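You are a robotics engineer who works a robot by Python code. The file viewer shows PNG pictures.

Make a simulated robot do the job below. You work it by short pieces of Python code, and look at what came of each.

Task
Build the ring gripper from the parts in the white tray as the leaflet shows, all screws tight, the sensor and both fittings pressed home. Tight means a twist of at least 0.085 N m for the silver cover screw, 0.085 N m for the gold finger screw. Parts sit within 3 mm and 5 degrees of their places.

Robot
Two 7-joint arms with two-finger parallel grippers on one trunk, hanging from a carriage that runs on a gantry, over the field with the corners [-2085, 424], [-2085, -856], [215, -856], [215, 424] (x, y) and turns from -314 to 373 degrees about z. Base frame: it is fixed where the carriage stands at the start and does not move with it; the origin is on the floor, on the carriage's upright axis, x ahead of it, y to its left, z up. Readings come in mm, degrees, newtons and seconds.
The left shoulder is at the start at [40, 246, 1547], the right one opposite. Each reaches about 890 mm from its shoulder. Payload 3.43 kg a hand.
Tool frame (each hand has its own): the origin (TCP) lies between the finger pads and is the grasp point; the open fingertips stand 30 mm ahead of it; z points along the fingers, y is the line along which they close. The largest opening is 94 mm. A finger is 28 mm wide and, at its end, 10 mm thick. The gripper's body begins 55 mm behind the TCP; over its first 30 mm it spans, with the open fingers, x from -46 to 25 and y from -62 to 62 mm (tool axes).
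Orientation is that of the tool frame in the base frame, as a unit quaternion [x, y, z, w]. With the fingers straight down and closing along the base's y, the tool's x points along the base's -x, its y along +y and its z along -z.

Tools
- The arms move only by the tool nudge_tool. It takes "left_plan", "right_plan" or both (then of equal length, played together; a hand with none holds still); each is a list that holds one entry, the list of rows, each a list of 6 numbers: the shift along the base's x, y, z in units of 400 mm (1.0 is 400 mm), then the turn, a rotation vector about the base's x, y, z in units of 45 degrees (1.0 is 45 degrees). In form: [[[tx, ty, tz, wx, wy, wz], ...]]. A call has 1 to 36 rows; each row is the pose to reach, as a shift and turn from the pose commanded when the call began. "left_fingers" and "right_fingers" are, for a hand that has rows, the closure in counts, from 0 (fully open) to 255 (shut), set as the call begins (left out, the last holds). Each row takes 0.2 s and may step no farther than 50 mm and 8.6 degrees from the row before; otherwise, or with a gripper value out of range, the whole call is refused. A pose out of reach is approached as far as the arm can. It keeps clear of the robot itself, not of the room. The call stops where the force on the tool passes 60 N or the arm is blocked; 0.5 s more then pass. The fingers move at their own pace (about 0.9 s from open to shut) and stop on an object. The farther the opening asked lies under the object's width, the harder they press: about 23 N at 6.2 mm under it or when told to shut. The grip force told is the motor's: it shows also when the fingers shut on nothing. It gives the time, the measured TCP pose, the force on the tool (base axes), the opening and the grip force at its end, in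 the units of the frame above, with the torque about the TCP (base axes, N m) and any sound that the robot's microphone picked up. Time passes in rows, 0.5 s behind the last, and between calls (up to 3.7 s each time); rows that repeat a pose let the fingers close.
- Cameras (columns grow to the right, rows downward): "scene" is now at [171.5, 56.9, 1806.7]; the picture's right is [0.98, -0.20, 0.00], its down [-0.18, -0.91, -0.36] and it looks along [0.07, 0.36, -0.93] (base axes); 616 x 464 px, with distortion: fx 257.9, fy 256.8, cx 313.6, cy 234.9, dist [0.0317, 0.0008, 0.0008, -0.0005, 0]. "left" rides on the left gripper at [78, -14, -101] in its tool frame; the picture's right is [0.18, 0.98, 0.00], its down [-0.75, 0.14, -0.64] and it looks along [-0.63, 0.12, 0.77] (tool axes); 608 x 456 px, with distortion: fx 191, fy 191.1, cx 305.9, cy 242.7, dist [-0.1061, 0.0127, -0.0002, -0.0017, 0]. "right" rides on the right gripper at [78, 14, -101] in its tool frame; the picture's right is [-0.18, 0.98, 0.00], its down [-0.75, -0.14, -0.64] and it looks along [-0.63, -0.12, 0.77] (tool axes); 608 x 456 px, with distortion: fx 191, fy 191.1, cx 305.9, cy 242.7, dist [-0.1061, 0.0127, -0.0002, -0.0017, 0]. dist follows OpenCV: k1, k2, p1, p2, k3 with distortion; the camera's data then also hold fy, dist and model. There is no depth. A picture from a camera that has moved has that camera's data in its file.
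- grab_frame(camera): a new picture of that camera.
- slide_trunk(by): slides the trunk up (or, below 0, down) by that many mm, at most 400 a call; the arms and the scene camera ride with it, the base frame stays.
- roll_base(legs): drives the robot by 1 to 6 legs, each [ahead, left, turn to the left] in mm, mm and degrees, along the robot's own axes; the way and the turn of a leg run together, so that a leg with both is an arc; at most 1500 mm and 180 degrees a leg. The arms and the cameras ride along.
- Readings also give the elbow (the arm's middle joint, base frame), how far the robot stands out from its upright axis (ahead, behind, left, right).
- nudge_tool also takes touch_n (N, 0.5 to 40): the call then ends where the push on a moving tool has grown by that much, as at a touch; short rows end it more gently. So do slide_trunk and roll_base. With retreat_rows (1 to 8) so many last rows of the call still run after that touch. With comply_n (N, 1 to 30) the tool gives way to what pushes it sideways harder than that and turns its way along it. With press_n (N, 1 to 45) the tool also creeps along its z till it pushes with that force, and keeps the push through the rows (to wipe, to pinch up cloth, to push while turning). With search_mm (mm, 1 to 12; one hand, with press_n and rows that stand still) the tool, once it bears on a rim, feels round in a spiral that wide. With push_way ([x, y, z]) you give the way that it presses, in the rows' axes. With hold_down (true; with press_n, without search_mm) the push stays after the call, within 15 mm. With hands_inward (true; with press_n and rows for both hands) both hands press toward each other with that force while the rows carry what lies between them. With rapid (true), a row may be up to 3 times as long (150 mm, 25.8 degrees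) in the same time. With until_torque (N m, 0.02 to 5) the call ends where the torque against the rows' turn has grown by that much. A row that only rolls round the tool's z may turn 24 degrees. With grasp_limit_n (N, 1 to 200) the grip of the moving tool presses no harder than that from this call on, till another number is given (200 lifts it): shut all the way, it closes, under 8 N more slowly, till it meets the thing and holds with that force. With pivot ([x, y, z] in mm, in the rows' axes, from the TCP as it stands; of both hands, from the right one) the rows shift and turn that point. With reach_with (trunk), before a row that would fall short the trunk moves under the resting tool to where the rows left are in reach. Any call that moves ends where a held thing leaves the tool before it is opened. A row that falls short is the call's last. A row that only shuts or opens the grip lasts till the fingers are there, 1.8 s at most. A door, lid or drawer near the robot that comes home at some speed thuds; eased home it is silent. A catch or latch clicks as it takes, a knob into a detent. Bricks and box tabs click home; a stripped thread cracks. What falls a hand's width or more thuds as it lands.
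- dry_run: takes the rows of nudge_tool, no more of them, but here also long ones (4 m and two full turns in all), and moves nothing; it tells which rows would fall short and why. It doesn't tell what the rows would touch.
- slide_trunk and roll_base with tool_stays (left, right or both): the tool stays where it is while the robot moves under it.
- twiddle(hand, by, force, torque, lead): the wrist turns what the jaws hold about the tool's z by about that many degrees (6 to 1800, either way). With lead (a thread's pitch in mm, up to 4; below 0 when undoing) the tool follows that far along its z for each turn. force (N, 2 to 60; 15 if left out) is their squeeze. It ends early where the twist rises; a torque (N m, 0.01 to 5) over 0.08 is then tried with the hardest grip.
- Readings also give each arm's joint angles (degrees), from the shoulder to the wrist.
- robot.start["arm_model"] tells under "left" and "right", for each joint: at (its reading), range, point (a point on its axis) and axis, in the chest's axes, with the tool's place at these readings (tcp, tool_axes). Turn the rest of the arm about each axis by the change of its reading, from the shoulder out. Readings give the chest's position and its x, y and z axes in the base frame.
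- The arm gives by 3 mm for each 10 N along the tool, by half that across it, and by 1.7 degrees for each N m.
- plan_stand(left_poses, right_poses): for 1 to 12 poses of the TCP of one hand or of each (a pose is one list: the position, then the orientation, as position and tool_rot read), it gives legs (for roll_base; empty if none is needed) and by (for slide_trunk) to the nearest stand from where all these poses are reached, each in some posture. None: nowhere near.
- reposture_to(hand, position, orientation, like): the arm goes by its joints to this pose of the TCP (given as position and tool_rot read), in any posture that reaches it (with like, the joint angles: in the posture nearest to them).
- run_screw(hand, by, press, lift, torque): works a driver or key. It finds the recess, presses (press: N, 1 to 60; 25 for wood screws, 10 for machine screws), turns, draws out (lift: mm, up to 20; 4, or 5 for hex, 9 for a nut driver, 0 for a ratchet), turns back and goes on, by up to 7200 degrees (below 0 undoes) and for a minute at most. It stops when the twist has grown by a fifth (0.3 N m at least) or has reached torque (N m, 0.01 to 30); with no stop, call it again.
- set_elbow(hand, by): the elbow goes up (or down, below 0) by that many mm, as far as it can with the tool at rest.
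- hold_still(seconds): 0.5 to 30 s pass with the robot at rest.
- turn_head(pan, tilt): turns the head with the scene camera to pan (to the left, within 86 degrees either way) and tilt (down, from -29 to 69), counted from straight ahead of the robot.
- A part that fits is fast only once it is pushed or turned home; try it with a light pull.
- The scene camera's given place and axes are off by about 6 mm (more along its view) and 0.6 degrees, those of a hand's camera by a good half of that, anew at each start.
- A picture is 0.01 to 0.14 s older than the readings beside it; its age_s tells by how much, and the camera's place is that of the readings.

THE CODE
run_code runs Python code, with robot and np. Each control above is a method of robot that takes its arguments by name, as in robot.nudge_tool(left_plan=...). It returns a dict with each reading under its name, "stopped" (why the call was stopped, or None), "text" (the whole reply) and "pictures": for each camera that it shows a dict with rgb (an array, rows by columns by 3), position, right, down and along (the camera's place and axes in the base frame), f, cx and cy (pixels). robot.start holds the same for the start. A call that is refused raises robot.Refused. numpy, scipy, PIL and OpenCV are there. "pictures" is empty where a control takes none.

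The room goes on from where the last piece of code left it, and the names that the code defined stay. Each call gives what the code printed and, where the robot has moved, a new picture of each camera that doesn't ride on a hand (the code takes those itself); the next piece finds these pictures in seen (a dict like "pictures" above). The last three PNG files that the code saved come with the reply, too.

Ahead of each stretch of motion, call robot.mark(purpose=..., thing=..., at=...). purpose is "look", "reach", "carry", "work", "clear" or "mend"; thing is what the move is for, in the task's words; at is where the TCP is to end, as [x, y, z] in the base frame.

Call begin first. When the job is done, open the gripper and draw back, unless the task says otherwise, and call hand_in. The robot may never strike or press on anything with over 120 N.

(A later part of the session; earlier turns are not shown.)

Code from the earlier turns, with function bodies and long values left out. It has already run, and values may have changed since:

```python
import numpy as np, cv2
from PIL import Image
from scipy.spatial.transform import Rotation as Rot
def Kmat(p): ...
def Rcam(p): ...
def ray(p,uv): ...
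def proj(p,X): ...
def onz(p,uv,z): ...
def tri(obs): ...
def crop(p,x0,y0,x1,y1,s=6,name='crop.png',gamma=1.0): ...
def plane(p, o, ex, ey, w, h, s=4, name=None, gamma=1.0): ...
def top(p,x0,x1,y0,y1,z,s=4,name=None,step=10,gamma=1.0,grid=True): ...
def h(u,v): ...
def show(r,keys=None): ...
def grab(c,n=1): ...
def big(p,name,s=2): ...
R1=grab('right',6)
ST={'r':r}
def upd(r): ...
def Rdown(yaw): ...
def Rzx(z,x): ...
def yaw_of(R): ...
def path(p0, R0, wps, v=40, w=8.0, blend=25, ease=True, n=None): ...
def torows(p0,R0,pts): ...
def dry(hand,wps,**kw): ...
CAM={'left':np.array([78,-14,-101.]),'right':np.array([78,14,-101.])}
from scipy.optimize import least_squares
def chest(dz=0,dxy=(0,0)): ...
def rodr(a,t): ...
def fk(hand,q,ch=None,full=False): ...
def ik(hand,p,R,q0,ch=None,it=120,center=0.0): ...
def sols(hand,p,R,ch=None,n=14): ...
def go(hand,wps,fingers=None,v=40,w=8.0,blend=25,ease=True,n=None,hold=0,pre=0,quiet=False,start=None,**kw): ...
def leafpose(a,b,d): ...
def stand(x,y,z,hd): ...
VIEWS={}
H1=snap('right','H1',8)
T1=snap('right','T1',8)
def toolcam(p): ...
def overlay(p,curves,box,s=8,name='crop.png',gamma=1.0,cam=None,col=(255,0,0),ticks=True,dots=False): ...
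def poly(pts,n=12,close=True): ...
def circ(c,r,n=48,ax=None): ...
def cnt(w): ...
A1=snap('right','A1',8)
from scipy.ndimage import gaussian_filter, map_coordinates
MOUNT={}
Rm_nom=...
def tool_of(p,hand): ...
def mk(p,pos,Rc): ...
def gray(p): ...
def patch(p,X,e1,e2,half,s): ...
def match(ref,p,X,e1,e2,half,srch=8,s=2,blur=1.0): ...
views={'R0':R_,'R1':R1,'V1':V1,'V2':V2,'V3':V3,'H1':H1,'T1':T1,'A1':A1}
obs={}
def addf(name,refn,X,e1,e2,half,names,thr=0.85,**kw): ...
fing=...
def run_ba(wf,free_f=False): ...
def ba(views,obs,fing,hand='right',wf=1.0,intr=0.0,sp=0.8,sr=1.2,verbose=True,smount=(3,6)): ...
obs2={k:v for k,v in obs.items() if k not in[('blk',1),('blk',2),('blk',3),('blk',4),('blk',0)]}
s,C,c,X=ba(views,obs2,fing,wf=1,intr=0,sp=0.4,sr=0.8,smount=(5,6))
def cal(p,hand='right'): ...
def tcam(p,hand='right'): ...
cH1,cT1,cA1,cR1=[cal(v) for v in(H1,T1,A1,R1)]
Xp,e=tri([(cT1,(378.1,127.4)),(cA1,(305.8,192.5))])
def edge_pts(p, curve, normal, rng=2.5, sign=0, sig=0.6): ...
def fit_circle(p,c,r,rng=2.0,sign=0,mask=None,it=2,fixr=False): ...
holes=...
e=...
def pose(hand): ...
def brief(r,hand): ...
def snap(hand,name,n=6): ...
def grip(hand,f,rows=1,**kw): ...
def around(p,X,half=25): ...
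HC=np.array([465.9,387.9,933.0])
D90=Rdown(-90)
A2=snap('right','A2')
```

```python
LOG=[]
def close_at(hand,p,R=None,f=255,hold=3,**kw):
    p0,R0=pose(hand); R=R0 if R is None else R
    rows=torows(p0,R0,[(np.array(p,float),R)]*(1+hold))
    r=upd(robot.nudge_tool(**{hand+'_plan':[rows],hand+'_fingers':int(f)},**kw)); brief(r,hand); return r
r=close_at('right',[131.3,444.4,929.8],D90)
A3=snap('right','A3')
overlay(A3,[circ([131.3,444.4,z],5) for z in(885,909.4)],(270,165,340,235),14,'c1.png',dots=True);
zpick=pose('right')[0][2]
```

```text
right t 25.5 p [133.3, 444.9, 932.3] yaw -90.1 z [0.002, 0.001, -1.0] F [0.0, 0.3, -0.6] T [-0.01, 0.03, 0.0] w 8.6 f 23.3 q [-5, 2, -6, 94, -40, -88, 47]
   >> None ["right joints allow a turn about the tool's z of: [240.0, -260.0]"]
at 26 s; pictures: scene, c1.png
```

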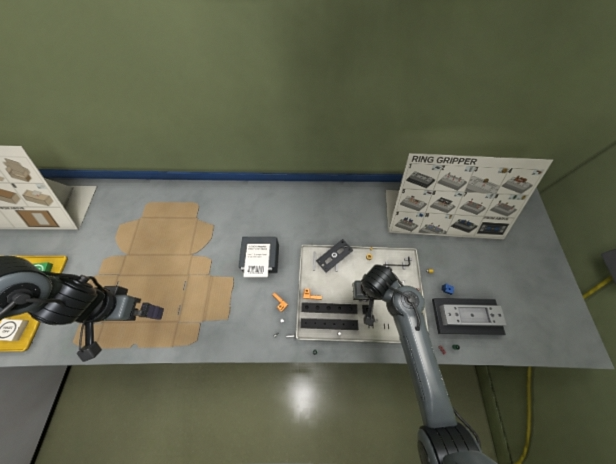

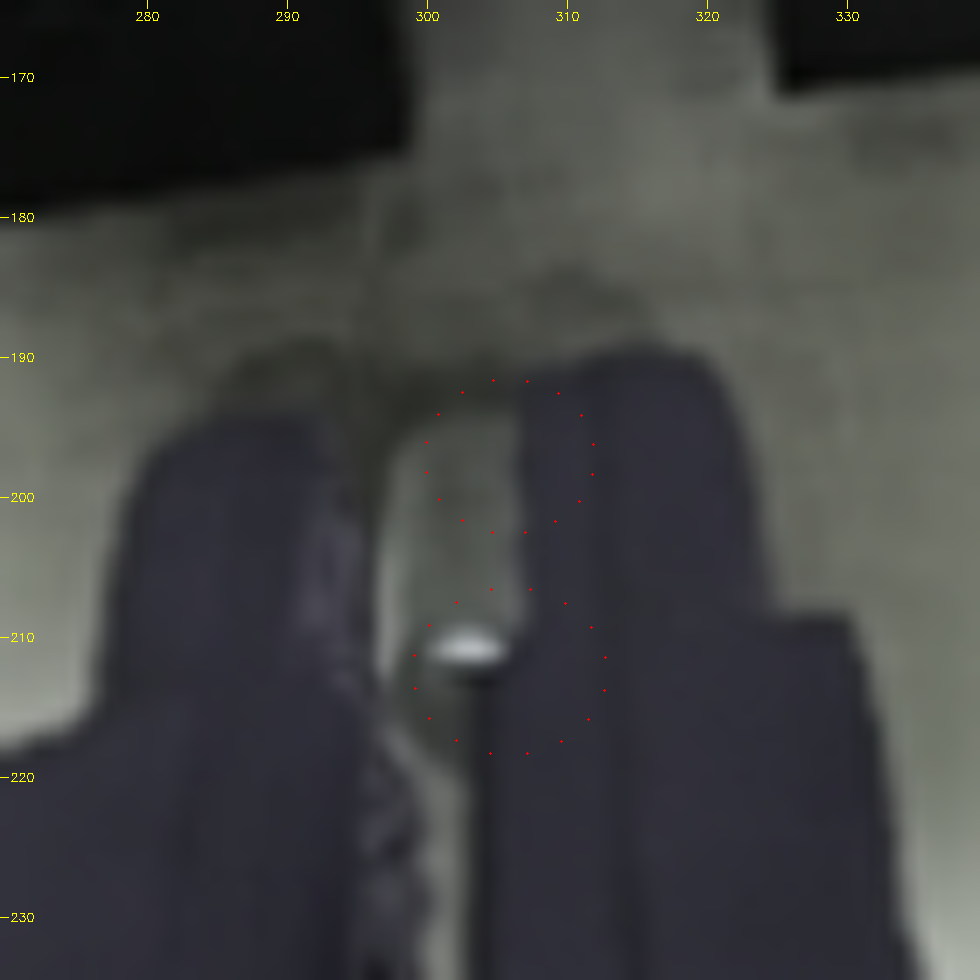

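```python
print(ST['r']['right_position'],ST['r']['right_tool_rot'],A3['t'],A2['t'])
def handmask(p):
    m=np.full((456,608),255,np.uint8)
    cv2.fillPoly(m,[np.array([(130,456),(130,280),(200,215),(260,180),(350,170),(440,215),(480,290),(560,456)])],0); return m
def relmotion(a,b,zs=888):
    ga,gb=[cv2.cvtColor(p['rgb'],cv2.COLOR_RGB2GRAY) for p in(a,b)]
    f=cv2.goodFeaturesToTrack(ga,200,0.02,6,mask=handmask(a)); g,st,_=cv2.calcOpticalFlowPyrLK(ga,gb,f,None,winSize=(13,13),maxLevel=2)
    f,g=f[st[:,0]==1,0],g[st[:,0]==1,0]; X=onz(a,f,zs); ok=(X[:,1]>255)&(X[:,1]<650)&(np.abs(X[:,0]-a['position'][0])<350); X,g=X[ok],g[ok]
    def res(x): return (proj(mk(a,a['position']+Rot.from_rotvec(x[3:]*1e-3).apply(a['position']-a['t'])-(a['position']-a['t'])+x[:3],Rot.from_rotvec(x[3:]*1e-3).as_matrix()@Rcam(a)),X)-g).ravel()
    s=least_squares(res,np.zeros(6),loss='cauchy',f_scale=0.15); return s.x,len(X),np.median(np.abs(s.fun))
print(relmotion(A2,A3,895))
```

```text
[132.3, 445.2, 930.2] [-0.706, 0.708, 0.0, 0.001] [133.3  444.95 932.28] [131.47 445.22 927.94]
(array([-0.03, -0.79,  2.28, -1.22,  0.13, -0.07]), 135, np.float64(0.17381442613756803))
at 26 s; pictures: none, as the robot has not moved
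```

```python
def meas(hand):
    p=robot.grab_frame(camera=hand)['pictures'][hand]; t,Rt=tool_of(p,hand); r=ST['r']
    return (t+np.array(r[hand+'_position']))/2,Rot.from_matrix([Rt,Rot.from_quat(r[hand+'_tool_rot']).as_matrix()]).mean()
EST={'right':dict(p=np.array([131.9,444.5,931.0]),R=Rot.concatenate([A2['R'],A3['R'],cA1['R']]).mean(),v=np.ones(3)*0.1,vr=0.3)}
m=meas('left');EST['left']=dict(p=m[0],R=m[1],v=np.ones(3)*0.3,vr=0.5)
def pose(hand): return EST[hand]['p'].copy(),EST[hand]['R']
def fuse(hand,p,R,extra=0.0):
    E=EST[hand]; d=np.linalg.norm(p-E['p']); a=np.degrees((R*E['R'].inv()).magnitude())
    E['v']=E['v']+(0.05+0.0008*d+0.002*a)**2+np.array(extra,float); E['vr']+=0.03+0.0003*d+0.003*a+(3 if np.max(extra)>1 and a>3 else 0)
    mp,mR=meas(hand); F=np.array(ST['r'][hand+'_wrist_force'],float)
    if np.linalg.norm(F)>2.5:
        z=R.as_matrix()[:,2]; mp=mp-0.15*F-0.15*(F@z)*z
    inn=mp-p; dr=(mR*R.inv()).as_rotvec()
    E['v']=np.where(np.abs(inn)>2.5,E['v']+10,E['v'])
    if np.linalg.norm(dr)>0.008: E['vr']+=10
    k=E['v']/(E['v']+0.3); E['p']=p+k*inn; E['v']=E['v']*(1-k)
    kr=E['vr']/(E['vr']+1); E['R']=Rot.from_rotvec(dr*kr)*R; E['vr']*=1-kr
    E['inn']=inn; LOG.append((hand,p,inn,dr*1e3))
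def brief(r,hand):
    p,R=pose(hand)
    print(hand,'t',r['t'],'p',np.round(p,1).tolist(),'inn',np.round(EST[hand].get('inn',0),1).tolist(),'yaw %.1f'%yaw_of(R),'z',np.round(R.as_matrix()[:,2],3).tolist(),'F',r[hand+'_wrist_force'],'T',r[hand+'_torque'],'w',r[hand+'_grip_width'],'f',r[hand+'_finger_force'],'q',np.round(r[hand+'_joint angles']).astype(int).tolist())
    ex=[l for l in r['text'].split('\n') if not l.startswith(('left_','right_','t:','trunk travel','robot x','stands out','chest ','head pan'))]
    if ex or r['stopped']: print('   >>',r['stopped'],ex)
def play(hand,pts,fingers=None,quiet=False,**kw):
    p0,R0=pose(hand)
    while pts:
        part,pts=pts[:36],pts[36:]
        a={hand+'_plan':[torows(p0,R0,part)]}
        if fingers is not None: a[hand+'_fingers']=int(fingers)
        r=upd(robot.nudge_tool(**a,**kw)); pend=part[-1]
        if r['stopped']: break
        p0,R0=pend
    extra=np.zeros(3); p0=pose(hand)[0]; pe,Re=pend
    if 'search_mm' in kw or 'comply_n' in kw: extra+=30
    if 'press_n' in kw: extra+=30*np.abs(np.array(kw.get('push_way',Re.as_matrix()[:,2])))**2
    if r['stopped'] or 'touch_n' in kw or 'until_torque' in kw:
        mp,mR=meas(hand); d=pe-p0; n=np.linalg.norm(d)
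        if r['stopped'] or np.linalg.norm(mp-pe)>2:
            extra+=30*(d/n)**2+0.02 if n>0.1 else 0.02
            if n>0.1: pe=p0+d/n*((mp-p0)@d/n)
    fuse(hand,pe,Re,extra)
    if not quiet: brief(r,hand)
    return r
def go(hand,wps,fingers=None,v=40,w=8.0,blend=25,ease=True,n=None,hold=0,pre=0,**kw):
    p0,R0=pose(hand); pts=path(p0,R0,wps,v=v,w=w,blend=blend,ease=ease,n=n)
    return play(hand,[(p0,R0)]*pre+pts+[pts[-1]]*hold,fingers,**kw)
def stay(hand,rows=2,fingers=None,p=None,R=None,**kw):
    p0,R0=pose(hand); return play(hand,[(p0 if p is None else np.array(p,float),R or R0)]*rows,fingers,**kw)
def snap(hand,name,n=6):
    p=grab(hand,n); p['hand']=hand; p['w']=ST['r'][hand+'_grip_width']; t,R=pose(hand); Rt=R.as_matrix()
    mo=MOUNT.get(hand,(CAM[hand],Rm_nom[hand]))
    q=mk(p,t+Rt@mo[0],Rt@mo[1]); q['t']=t;q['R']=R;q['raw']=p; VIEWS[name]=q; return q
# pin in the tool frame, from the picture before the grip
cA2=mk(A2,A2['position']+np.array([132.07,445.32,929.14])-A2['t'],Rcam(A2))
print(fit_circle(cA2,[131.5,444.4,909.6],3.8,1.2,1))
print(tri([(mk(cT1,cT1['position']+np.array([206.67,480.42,1002.64])-cT1['t'],Rcam(cT1)),(378.1,127.4)),(cA2,(303.3,215.7))]))
robot.mark(purpose='carry',thing='first pin',at=[465.9,387.9,953])
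r=go('right',[([131.9,444.5,990],D90),([465.9,388,995],D90),([465.9,388,972],D90)],blend=30)
B1=snap('right','B1',8);big(B1,'right.png')
top(B1,370,560,340,425,933,8,'t1.png',10,grid=False);
```

```text
(array([132.2 , 445.78, 909.6 ]), np.float64(3.9200515763328188), np.float64(0.11506672006378135))
(array([132.09, 444.05, 910.55]), [array([0.3, 0.3]), array([-0.4, -0.4])])
right t 28.5 p [465.7, 387.9, 972.1] inn [-0.5, -0.3, 0.3] yaw -89.7 z [-0.006, 0.0, -1.0] F [0.6, -0.5, -0.1] T [0.03, 0.01, -0.01] w 8.6 f 22.6 q [2, -3, 53, 96, -36, -96, -18]
   >> None ["right joints allow a turn about the tool's z of: [270.0, -190.0]"]
at 28 s; pictures: scene, right.png, t1.png
```

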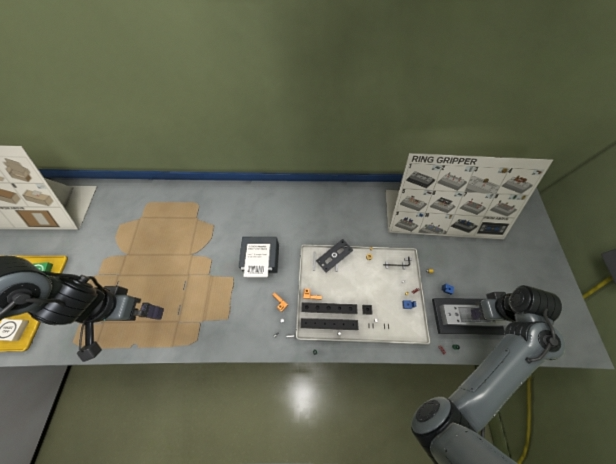

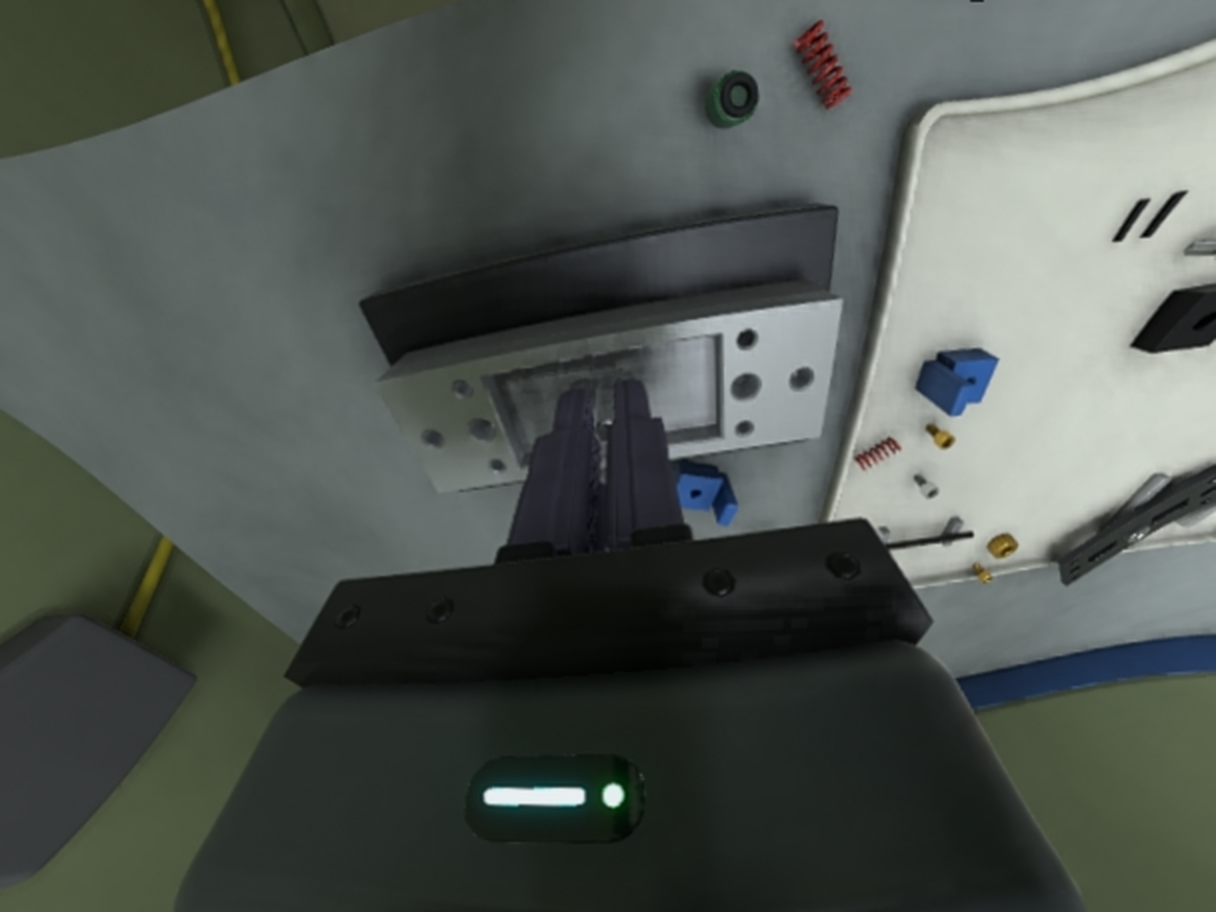

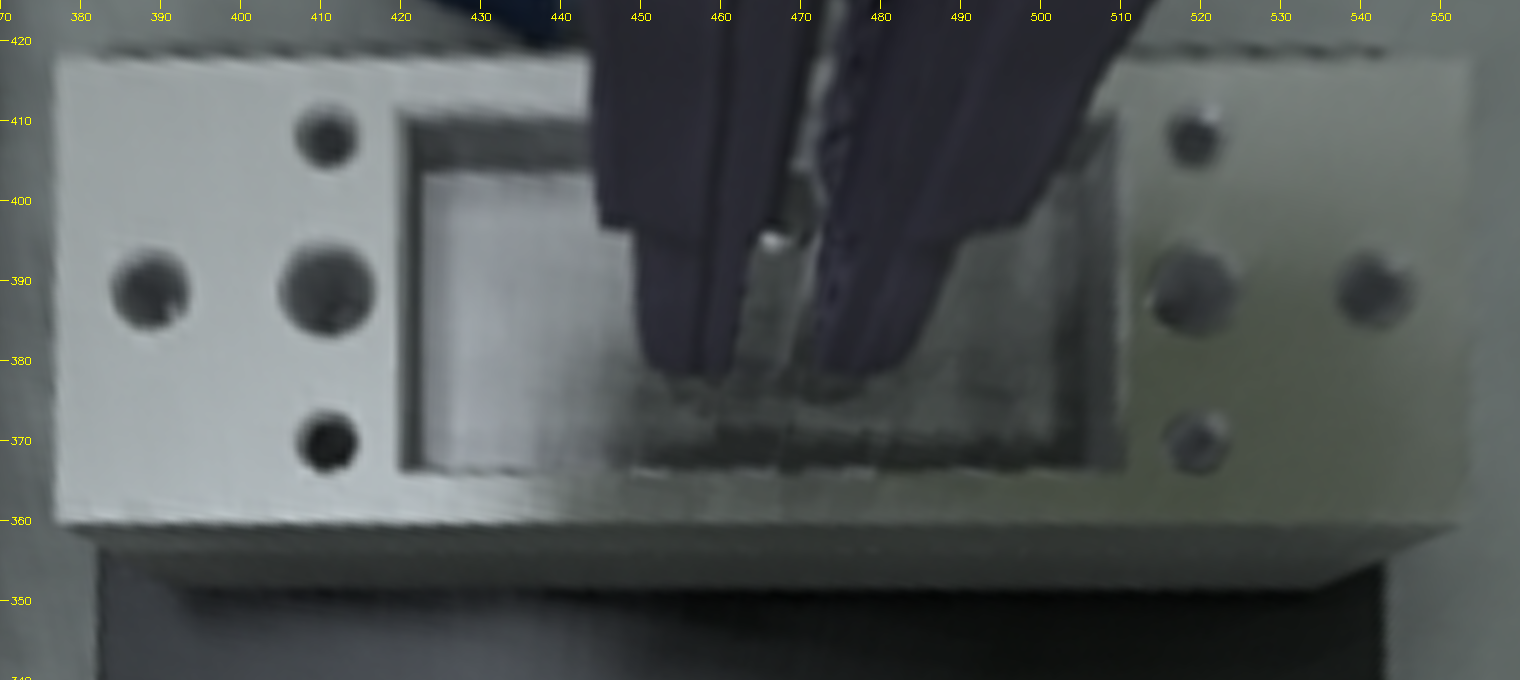

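```python
HOLES=[(-76,0,5),(-54,0,6),(-54,19,4),(-54,-19,4),(54,0,6),(76,0,5),(54,19,4),(54,-19,4)]
def hmodel(skip=()):
    P_,N_,G=[],[],[]
    t=np.linspace(0,2*np.pi,24,endpoint=False);n=np.c_[np.cos(t),np.sin(t),0*t]
    for i,(x,y,r) in enumerate(HOLES):
        if i in skip: continue
        P_.append([x,y,0]+r*n);N_.append(n);G+=[i]*24
    for j,(a,b,nn) in enumerate([((-85,-29),(85,-29),(0,-1)),((-85,29),(85,29),(0,1)),((-88,-26),(-88,26),(-1,0)),((88,-26),(88,26),(1,0))]):
        k=60 if j<2 else 24
        P_.append(np.linspace([*a,0],[*b,0],k));N_.append(np.tile([*nn,0],(k,1)));G+=[10+j]*k
    return np.concatenate(P_),np.concatenate(N_).astype(float),np.array(G)
def occluded(p,X):
    # hidden by the fingers or the hand's body?
    c=p['R'].inv().apply(p['position']-p['t']); Q=p['R'].inv().apply(X-p['t']); w=p['w']/2; out=np.zeros(len(X),bool)
    for z in np.arange(-60,31,3.):
        f=(z-c[2])/(Q[:,2]-c[2]); S_=c+(Q-c)*f[:,None]; th=14 if z>8 else 24
        out|=(f<1)&(np.abs(S_[:,0])<18)&(np.abs(S_[:,1])>w-3-(w<12)*10)&(np.abs(S_[:,1])<w+th)
        if z<-52: out|=(S_[:,0]<29)&(np.abs(S_[:,1])<70)
    return out
def locate(p,skip=(),c0=None,model=None,fixz=False,show=None,rng=1.6):
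    M,N,G=model if model is not None else hmodel(skip); x=np.r_[HC if c0 is None else c0,0.]
    def tf(x,M): return Rot.from_rotvec([0,0,x[3]*1e-3]).apply(M)+x[:3]
    for it in range(4):
        Xw=tf(x,M); Q,w,ok=edge_pts(p,Xw,N,rng if it<2 else 1.0); ok&=~occluded(p,Xw)&(w>2.0)
        d=ray(p,proj(p,Q[ok])); W=np.sqrt(np.clip(w[ok]/15,0,1)); Mo,No=M[ok],N[ok]
        def res(y):
            Xm=tf(y,Mo); Y=p['position']+d*((Xm[:,2]-p['position'][2])/d[:,2])[:,None]
            return np.r_[((Y-Xm)*No).sum(1)*W,y[3]*0.05,(y[2]-HC[2])*(50 if fixz else 0.02)]
        s=least_squares(res,x,loss='cauchy',f_scale=0.15); x=s.x
    if show: overlay(p,[q for q in tf(x,M)[ok]],(150,90,460,280),5,show)
    print('housing',x,'n',ok.sum(),'med %.2f'%np.median(np.abs(s.fun)))
    return x
xh=locate(B1,show='c1.png');locate(cH1 | {'w':94});
robot.mark(purpose='work',thing='first pin',at=[465.5,387.8,953])
r=go('right',[([465.5,387.8,951],D90)],v=3,ease=False,touch_n=8)
```

```text
housing [465.24 388.36 933.63  -0.73] n 248 med 0.14
housing [465.86 387.93 933.03   0.36] n 323 med 0.08
right t 30.8 p [465.5, 387.9, 954.5] inn [-0.0, 0.2, -0.0] yaw -90.1 z [0.0, -0.0, -1.0] F [0.4, 0.0, -0.5] T [0.01, 0.03, -0.03] w 8.6 f 23.4 q [0, -2, 50, 93, -35, -92, -16]
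   >> stopped in row 8 (right hand): the force on the tool changed by as much as was asked; the commanded pose now lies on the row's line, as far along as the tool got ["right joints allow a turn about the tool's z of: [280.0, -200.0]", "stopped in row 8 (right hand): the force on the tool changed by as much as was asked; the commanded pose now lies on the row's line, as far along as the tool got"]
at 31 s; pictures: scene, c1.png
```

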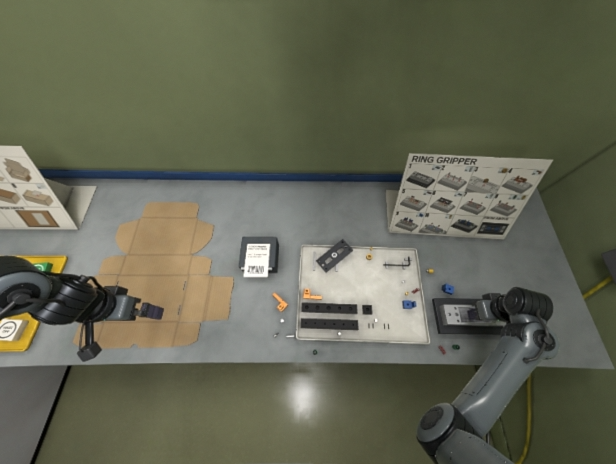

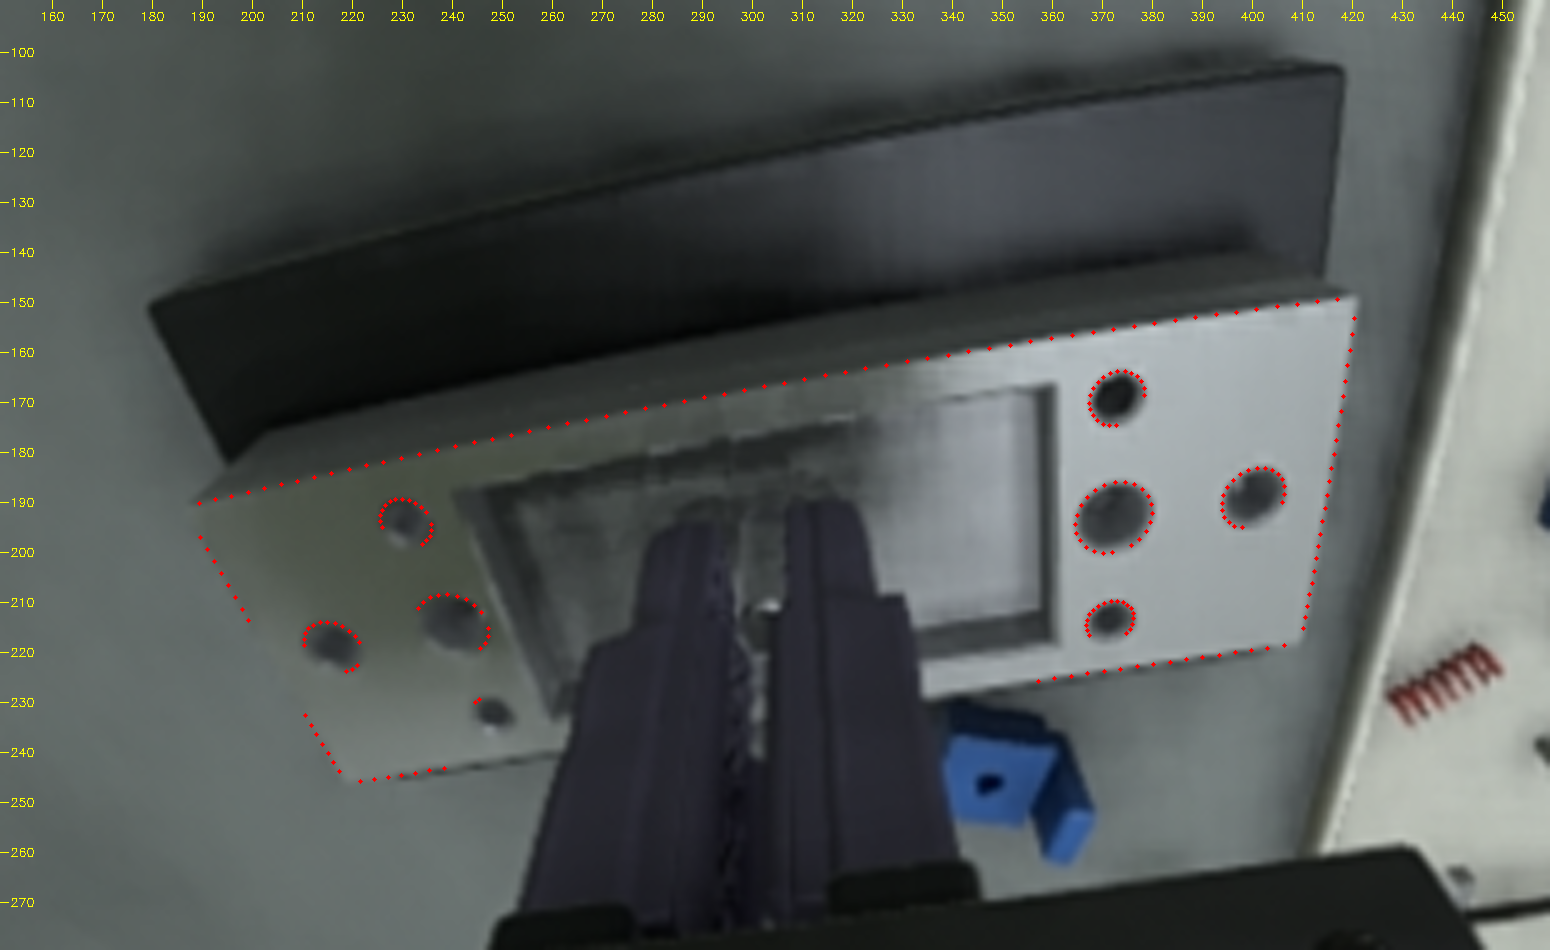

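```python
B2=snap('right','B2');locate(B2)
r=stay('right',4,press_n=14)
B3=snap('right','B3');locate(B3);print(r['right_position'])
a=overlay(B2,[],(270,165,340,235),10,None,0.7);b=overlay(B3,[],(270,165,340,235),10,None,0.7)
Image.fromarray(np.hstack([a,b])).save('c1.png')
```

```text
housing [465.39 387.97 934.27   0.11] n 248 med 0.13
right t 31.9 p [465.6, 388.2, 947.6] inn [0.4, 1.5, -7.0] yaw -90.1 z [-0.0, -0.0, -1.0] F [-3.6, -4.0, 13.9] T [-0.09, 0.11, 0.0] w 8.6 f 22.5 q [0, -1, 50, 92, -35, -92, -15]
   >> None ["right joints allow a turn about the tool's z of: [280.0, -200.0]"]
housing [465.39 387.79 929.22   0.28] n 243 med 0.13
[465.5, 388.4, 951.8]
at 32 s; pictures: scene, c1.png
```

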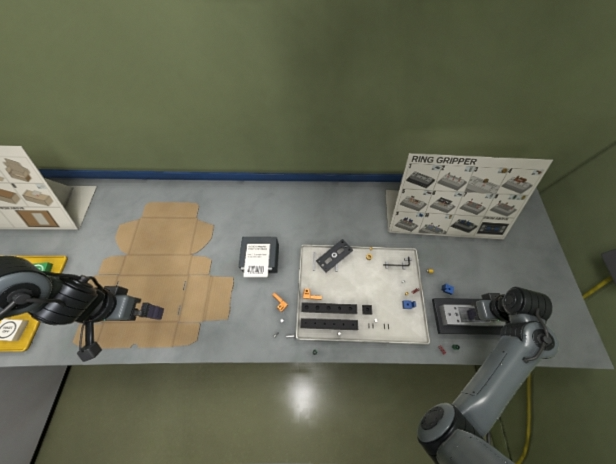

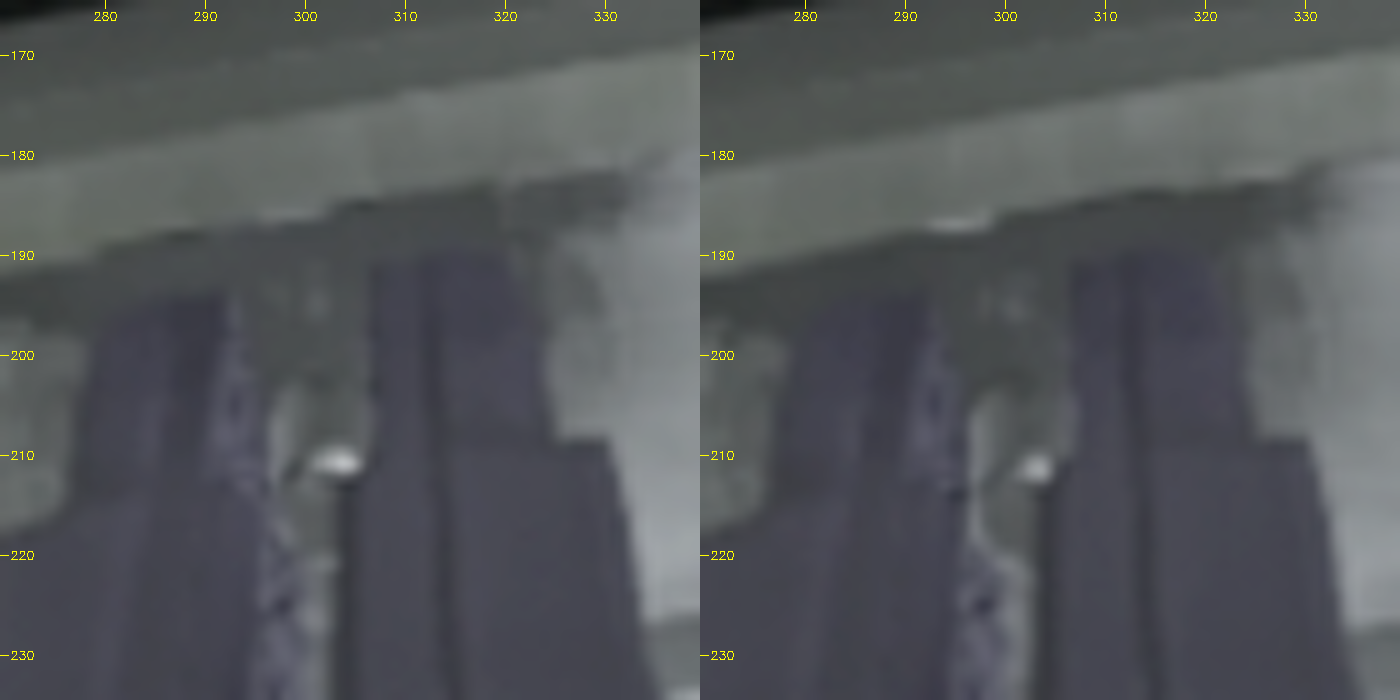

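```python
print(meas('right')[0])
EST['right']['p'][2]=951.0;EST['right']['v'][2]=2
robot.mark(purpose='clear',thing='first pin',at=[465.5,388,985])
p,_=pose('right')
r=go('right',[([465.5,388,985],D90)],fingers=cnt(26),pre=2,v=20)
B4=snap('right','B4');x=locate(B4)
overlay(B4,[circ(x[:3]+[0,0,z],5) for z in(-12,0)],(270,150,340,220),14,'c1.png',0.7,dots=True)
overlay(A1,[],(375,0,425,35),20,'c2.png');
```

```text
[465.4  388.79 951.67]
right t 34.3 p [465.7, 387.9, 981.1] inn [0.9, -0.3, -4.0] yaw -90.0 z [0.0, 0.0, -1.0] F [-0.4, -0.1, -0.2] T [0.01, 0.02, 0.03] w 25.3 f 0.0 q [2, -4, 53, 98, -36, -97, -18]
   >> None ["right joints allow a turn about the tool's z of: [270.0, -180.0]"]
housing [465.53 389.27 933.39   1.62] n 247 med 0.15
at 34 s; pictures: scene, c1.png, c2.png
```

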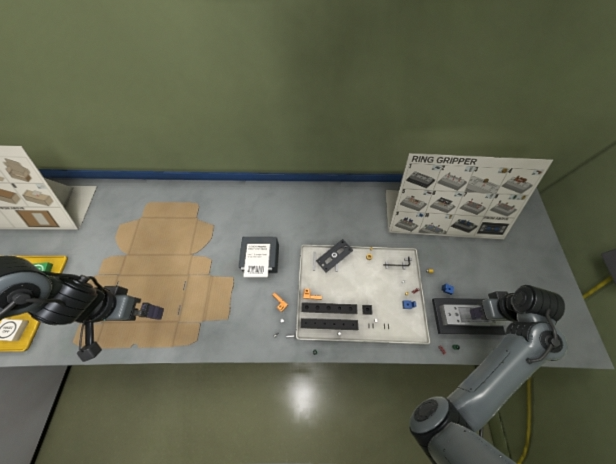

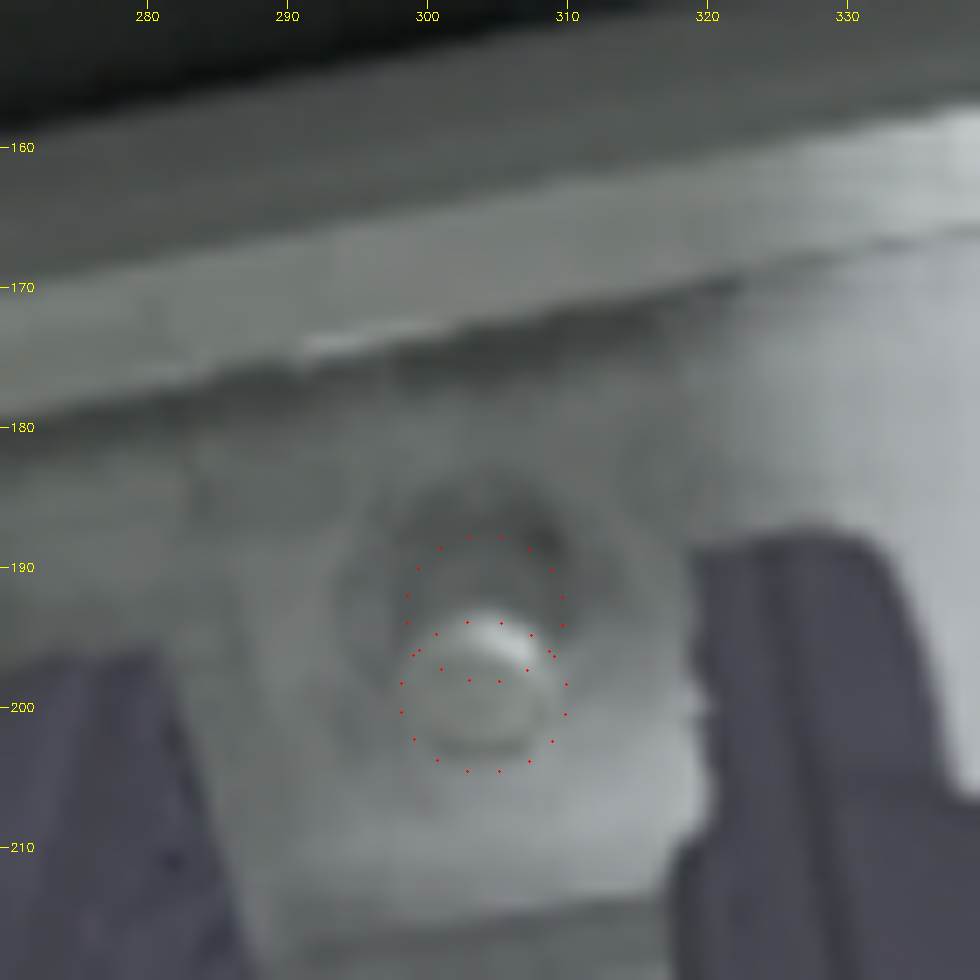

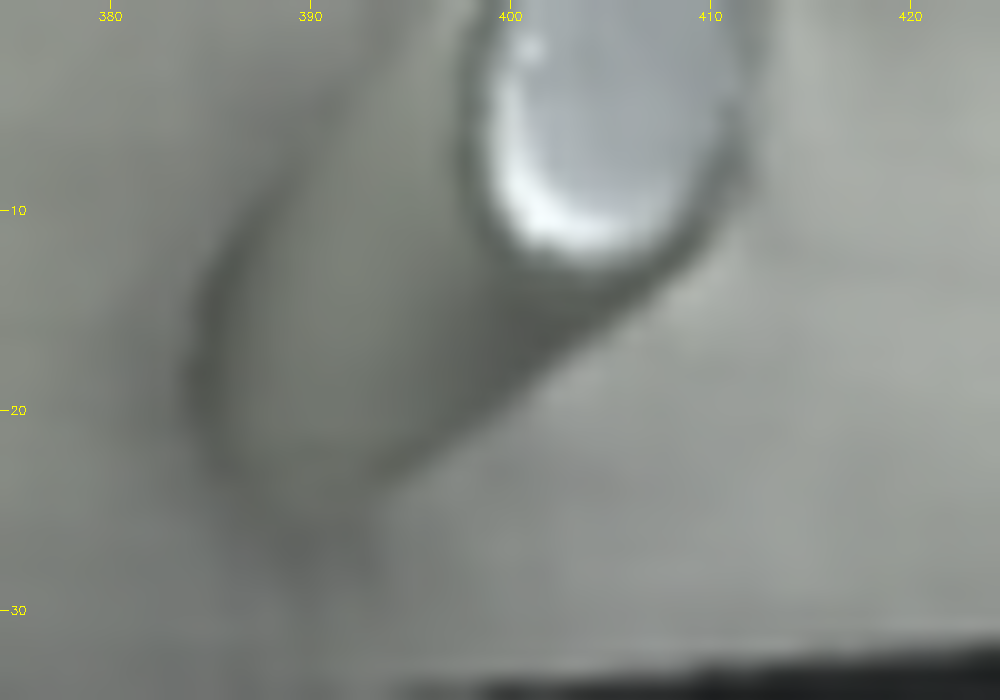

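```python
X2=onz(cA1,(405,4.5),910);print(X2)
robot.mark(purpose='reach',thing='second pin',at=[X2[0],X2[1]-5,931])
r=go('right',[([X2[0],X2[1]-3,968],D90)])
C1=snap('right','C1');big(C1,'right.png')
top(C1,0,100,290,380,910,10,'t1.png',10,grid=False);
print(fit_circle(C1,[X2[0],X2[1],910],4.2,1.8,0))
```

```text
[ 48.89 329.39 910.  ]
right t 37.4 p [48.8, 326.8, 967.9] inn [-0.2, 0.9, -0.1] yaw -89.9 z [0.001, -0.001, -1.0] F [0.3, 0.2, 0.8] T [0.01, -0.01, -0.01] w 25.3 f 0.0 q [-18, 9, -28, 113, -23, -93, 52]
   >> None ["right joints allow a turn about the tool's z of: [180.0, -260.0]"]
(array([ 48.3 , 329.09, 910.  ]), np.float64(4.325305130941178), np.float64(0.17015733905457442))
at 37 s; pictures: scene, right.png, t1.png
```

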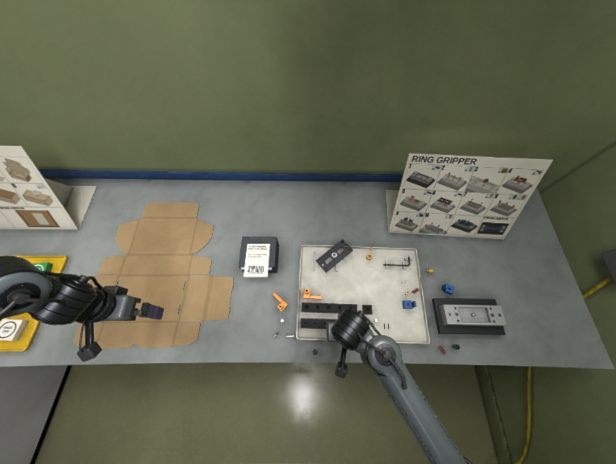

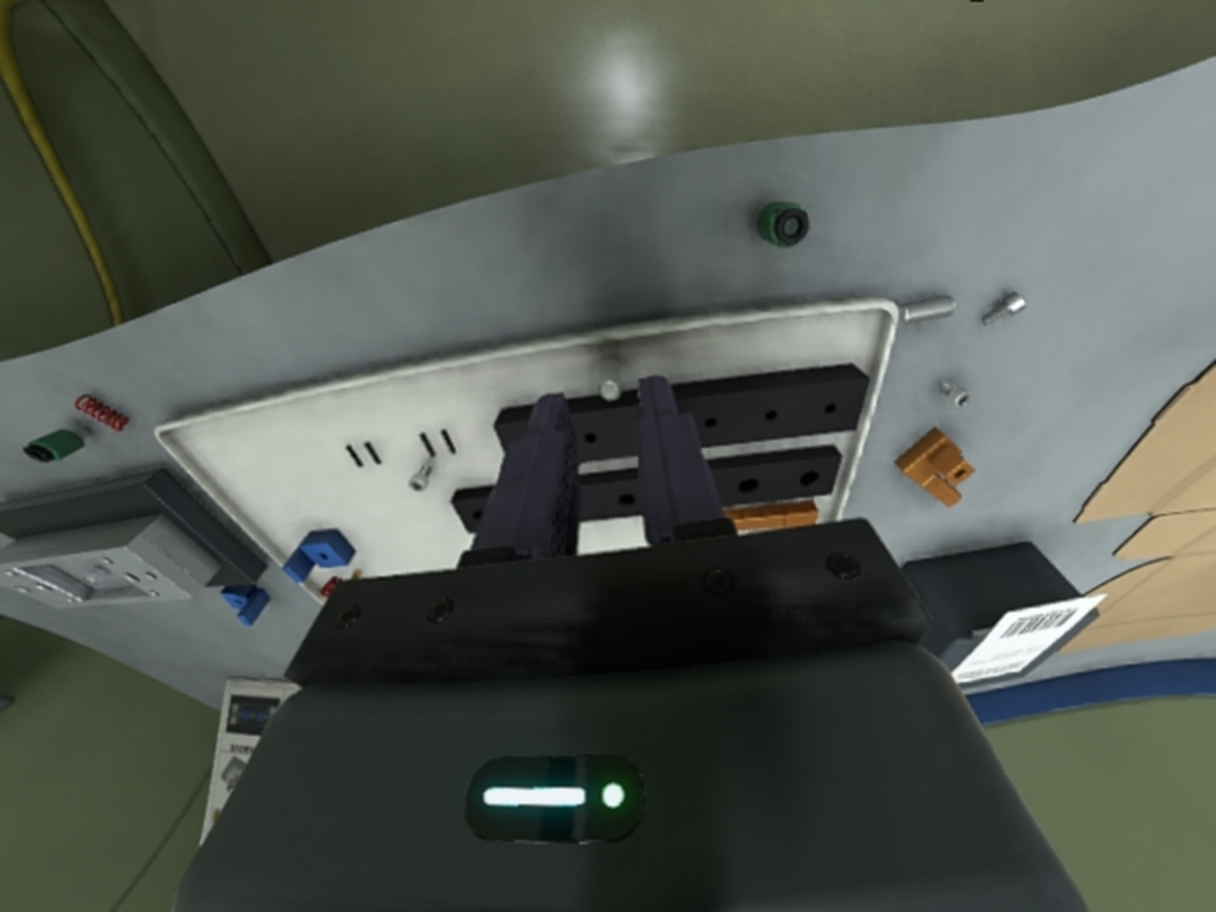

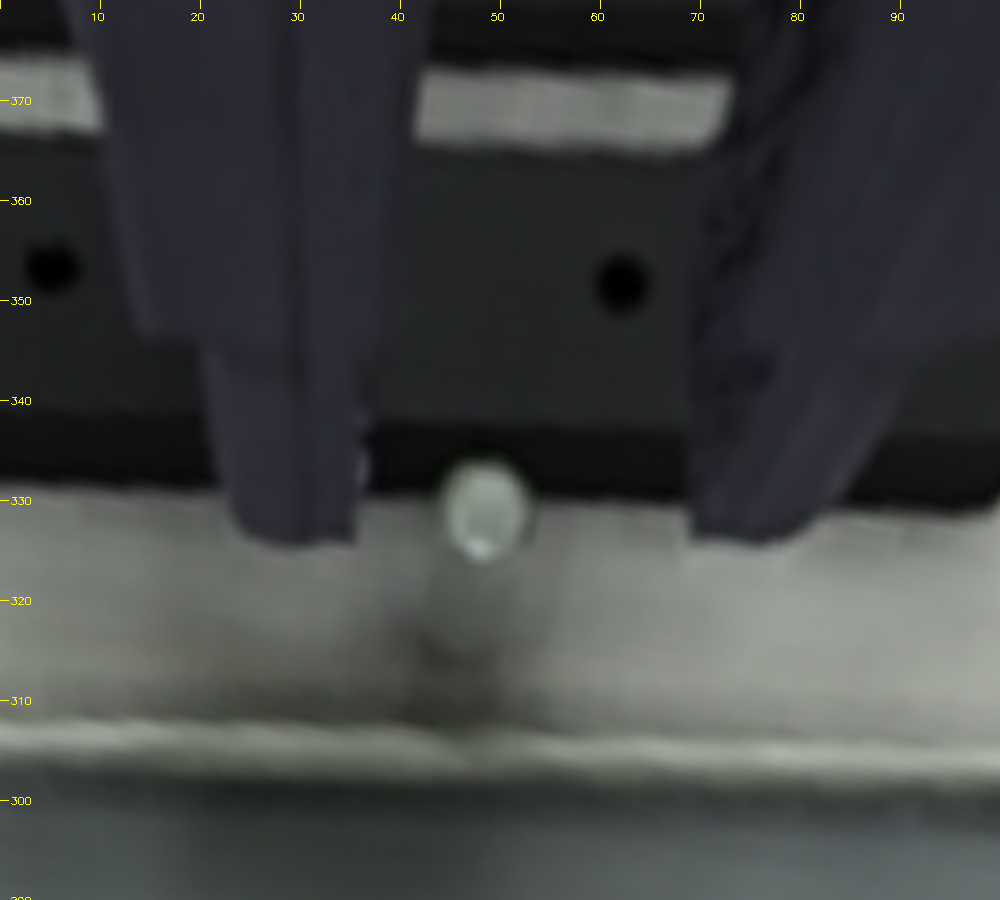

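```python
r=go('right',[([48.4,326.0,931.5],D90)],v=20)
C2=snap('right','C2');c,rr,e=fit_circle(C2,[48.4,329,910],4.0,1.5,0);print(c,rr,e)
a=overlay(C2,[circ([c[0],c[1],z],5) for z in(885,910)],(270,170,340,240),10,None,0.7,dots=True)
r=stay('right',3,255)
off2=c-pose('right')[0];print(off2)
C3=snap('right','C3');b=overlay(C3,[circ([c[0],c[1],z],5) for z in(885,910)],(270,170,340,240),10,None,0.7,dots=True)
Image.fromarray(np.hstack([a,b])).save('c1.png')
```

```text
right t 38.6 p [48.3, 326.1, 931.3] inn [-0.3, 0.4, -0.6] yaw -89.9 z [0.001, -0.0, -1.0] F [0.6, 0.3, 0.1] T [-0.01, 0.02, -0.02] w 25.3 f 0.0 q [-16, 12, -31, 106, -21, -87, 54]
   >> None ["right joints allow a turn about the tool's z of: [210.0, -280.0]"]
[ 48.55 330.13 910.  ] 4.717033001882267 0.1259743801607218
right t 39.7 p [48.3, 326.2, 931.2] inn [-0.2, 0.1, -0.4] yaw -89.9 z [0.002, -0.0, -1.0] F [0.2, -0.4, -0.2] T [0.01, 0.02, 0.0] w 9.0 f 22.9 q [-16, 12, -32, 106, -21, -87, 54]
   >> None ["right joints allow a turn about the tool's z of: [210.0, -280.0]"]
[  0.28   3.98 -21.18]
at 40 s; pictures: scene, c1.png
```

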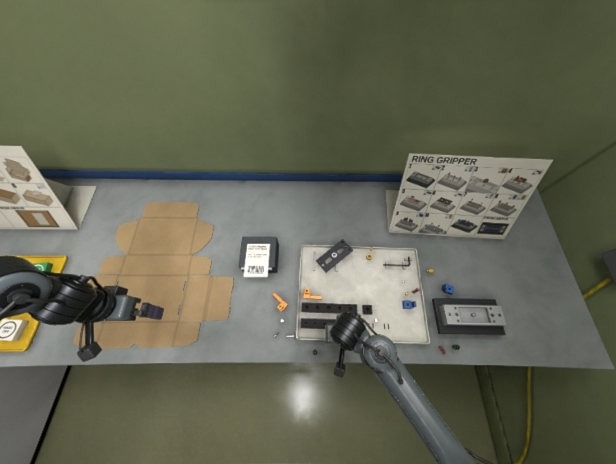

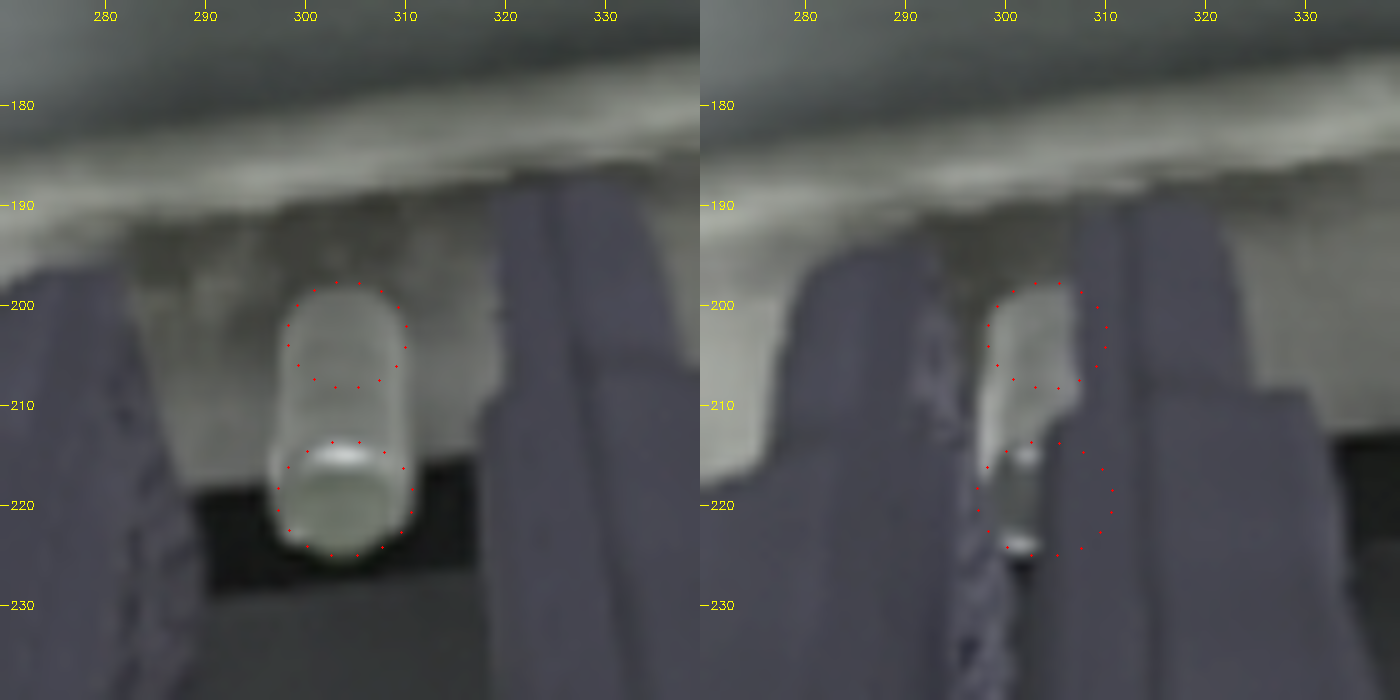

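```python
HC=np.array([465.5,388.2,933.3])
def offs(v): return np.array([0,v,0.])
tgt=HC+[-54,-4.0,0]
robot.mark(purpose='carry',thing='second pin',at=[tgt[0],tgt[1],965])
r=go('right',[([48.3,326,992],D90),([tgt[0],tgt[1],1000],D90),([tgt[0],tgt[1],985],D90)],blend=30,hold=1)
C4=snap('right','C4');x=locate(C4,show='c1.png')
```

```text
right t 42.7 p [412.1, 384.2, 985.4] inn [1.4, 0.0, 0.9] yaw -90.0 z [-0.001, -0.0, -1.0] F [0.8, 0.0, -0.9] T [0.01, 0.01, 0.03] w 9.0 f 22.6 q [-4, -8, 44, 106, -22, -98, -22]
   >> None ["right joints allow a turn about the tool's z of: [260.0, -180.0]"]
housing [464.85 389.16 932.39   0.76] n 211 med 0.15
at 43 s; pictures: scene, c1.png
```

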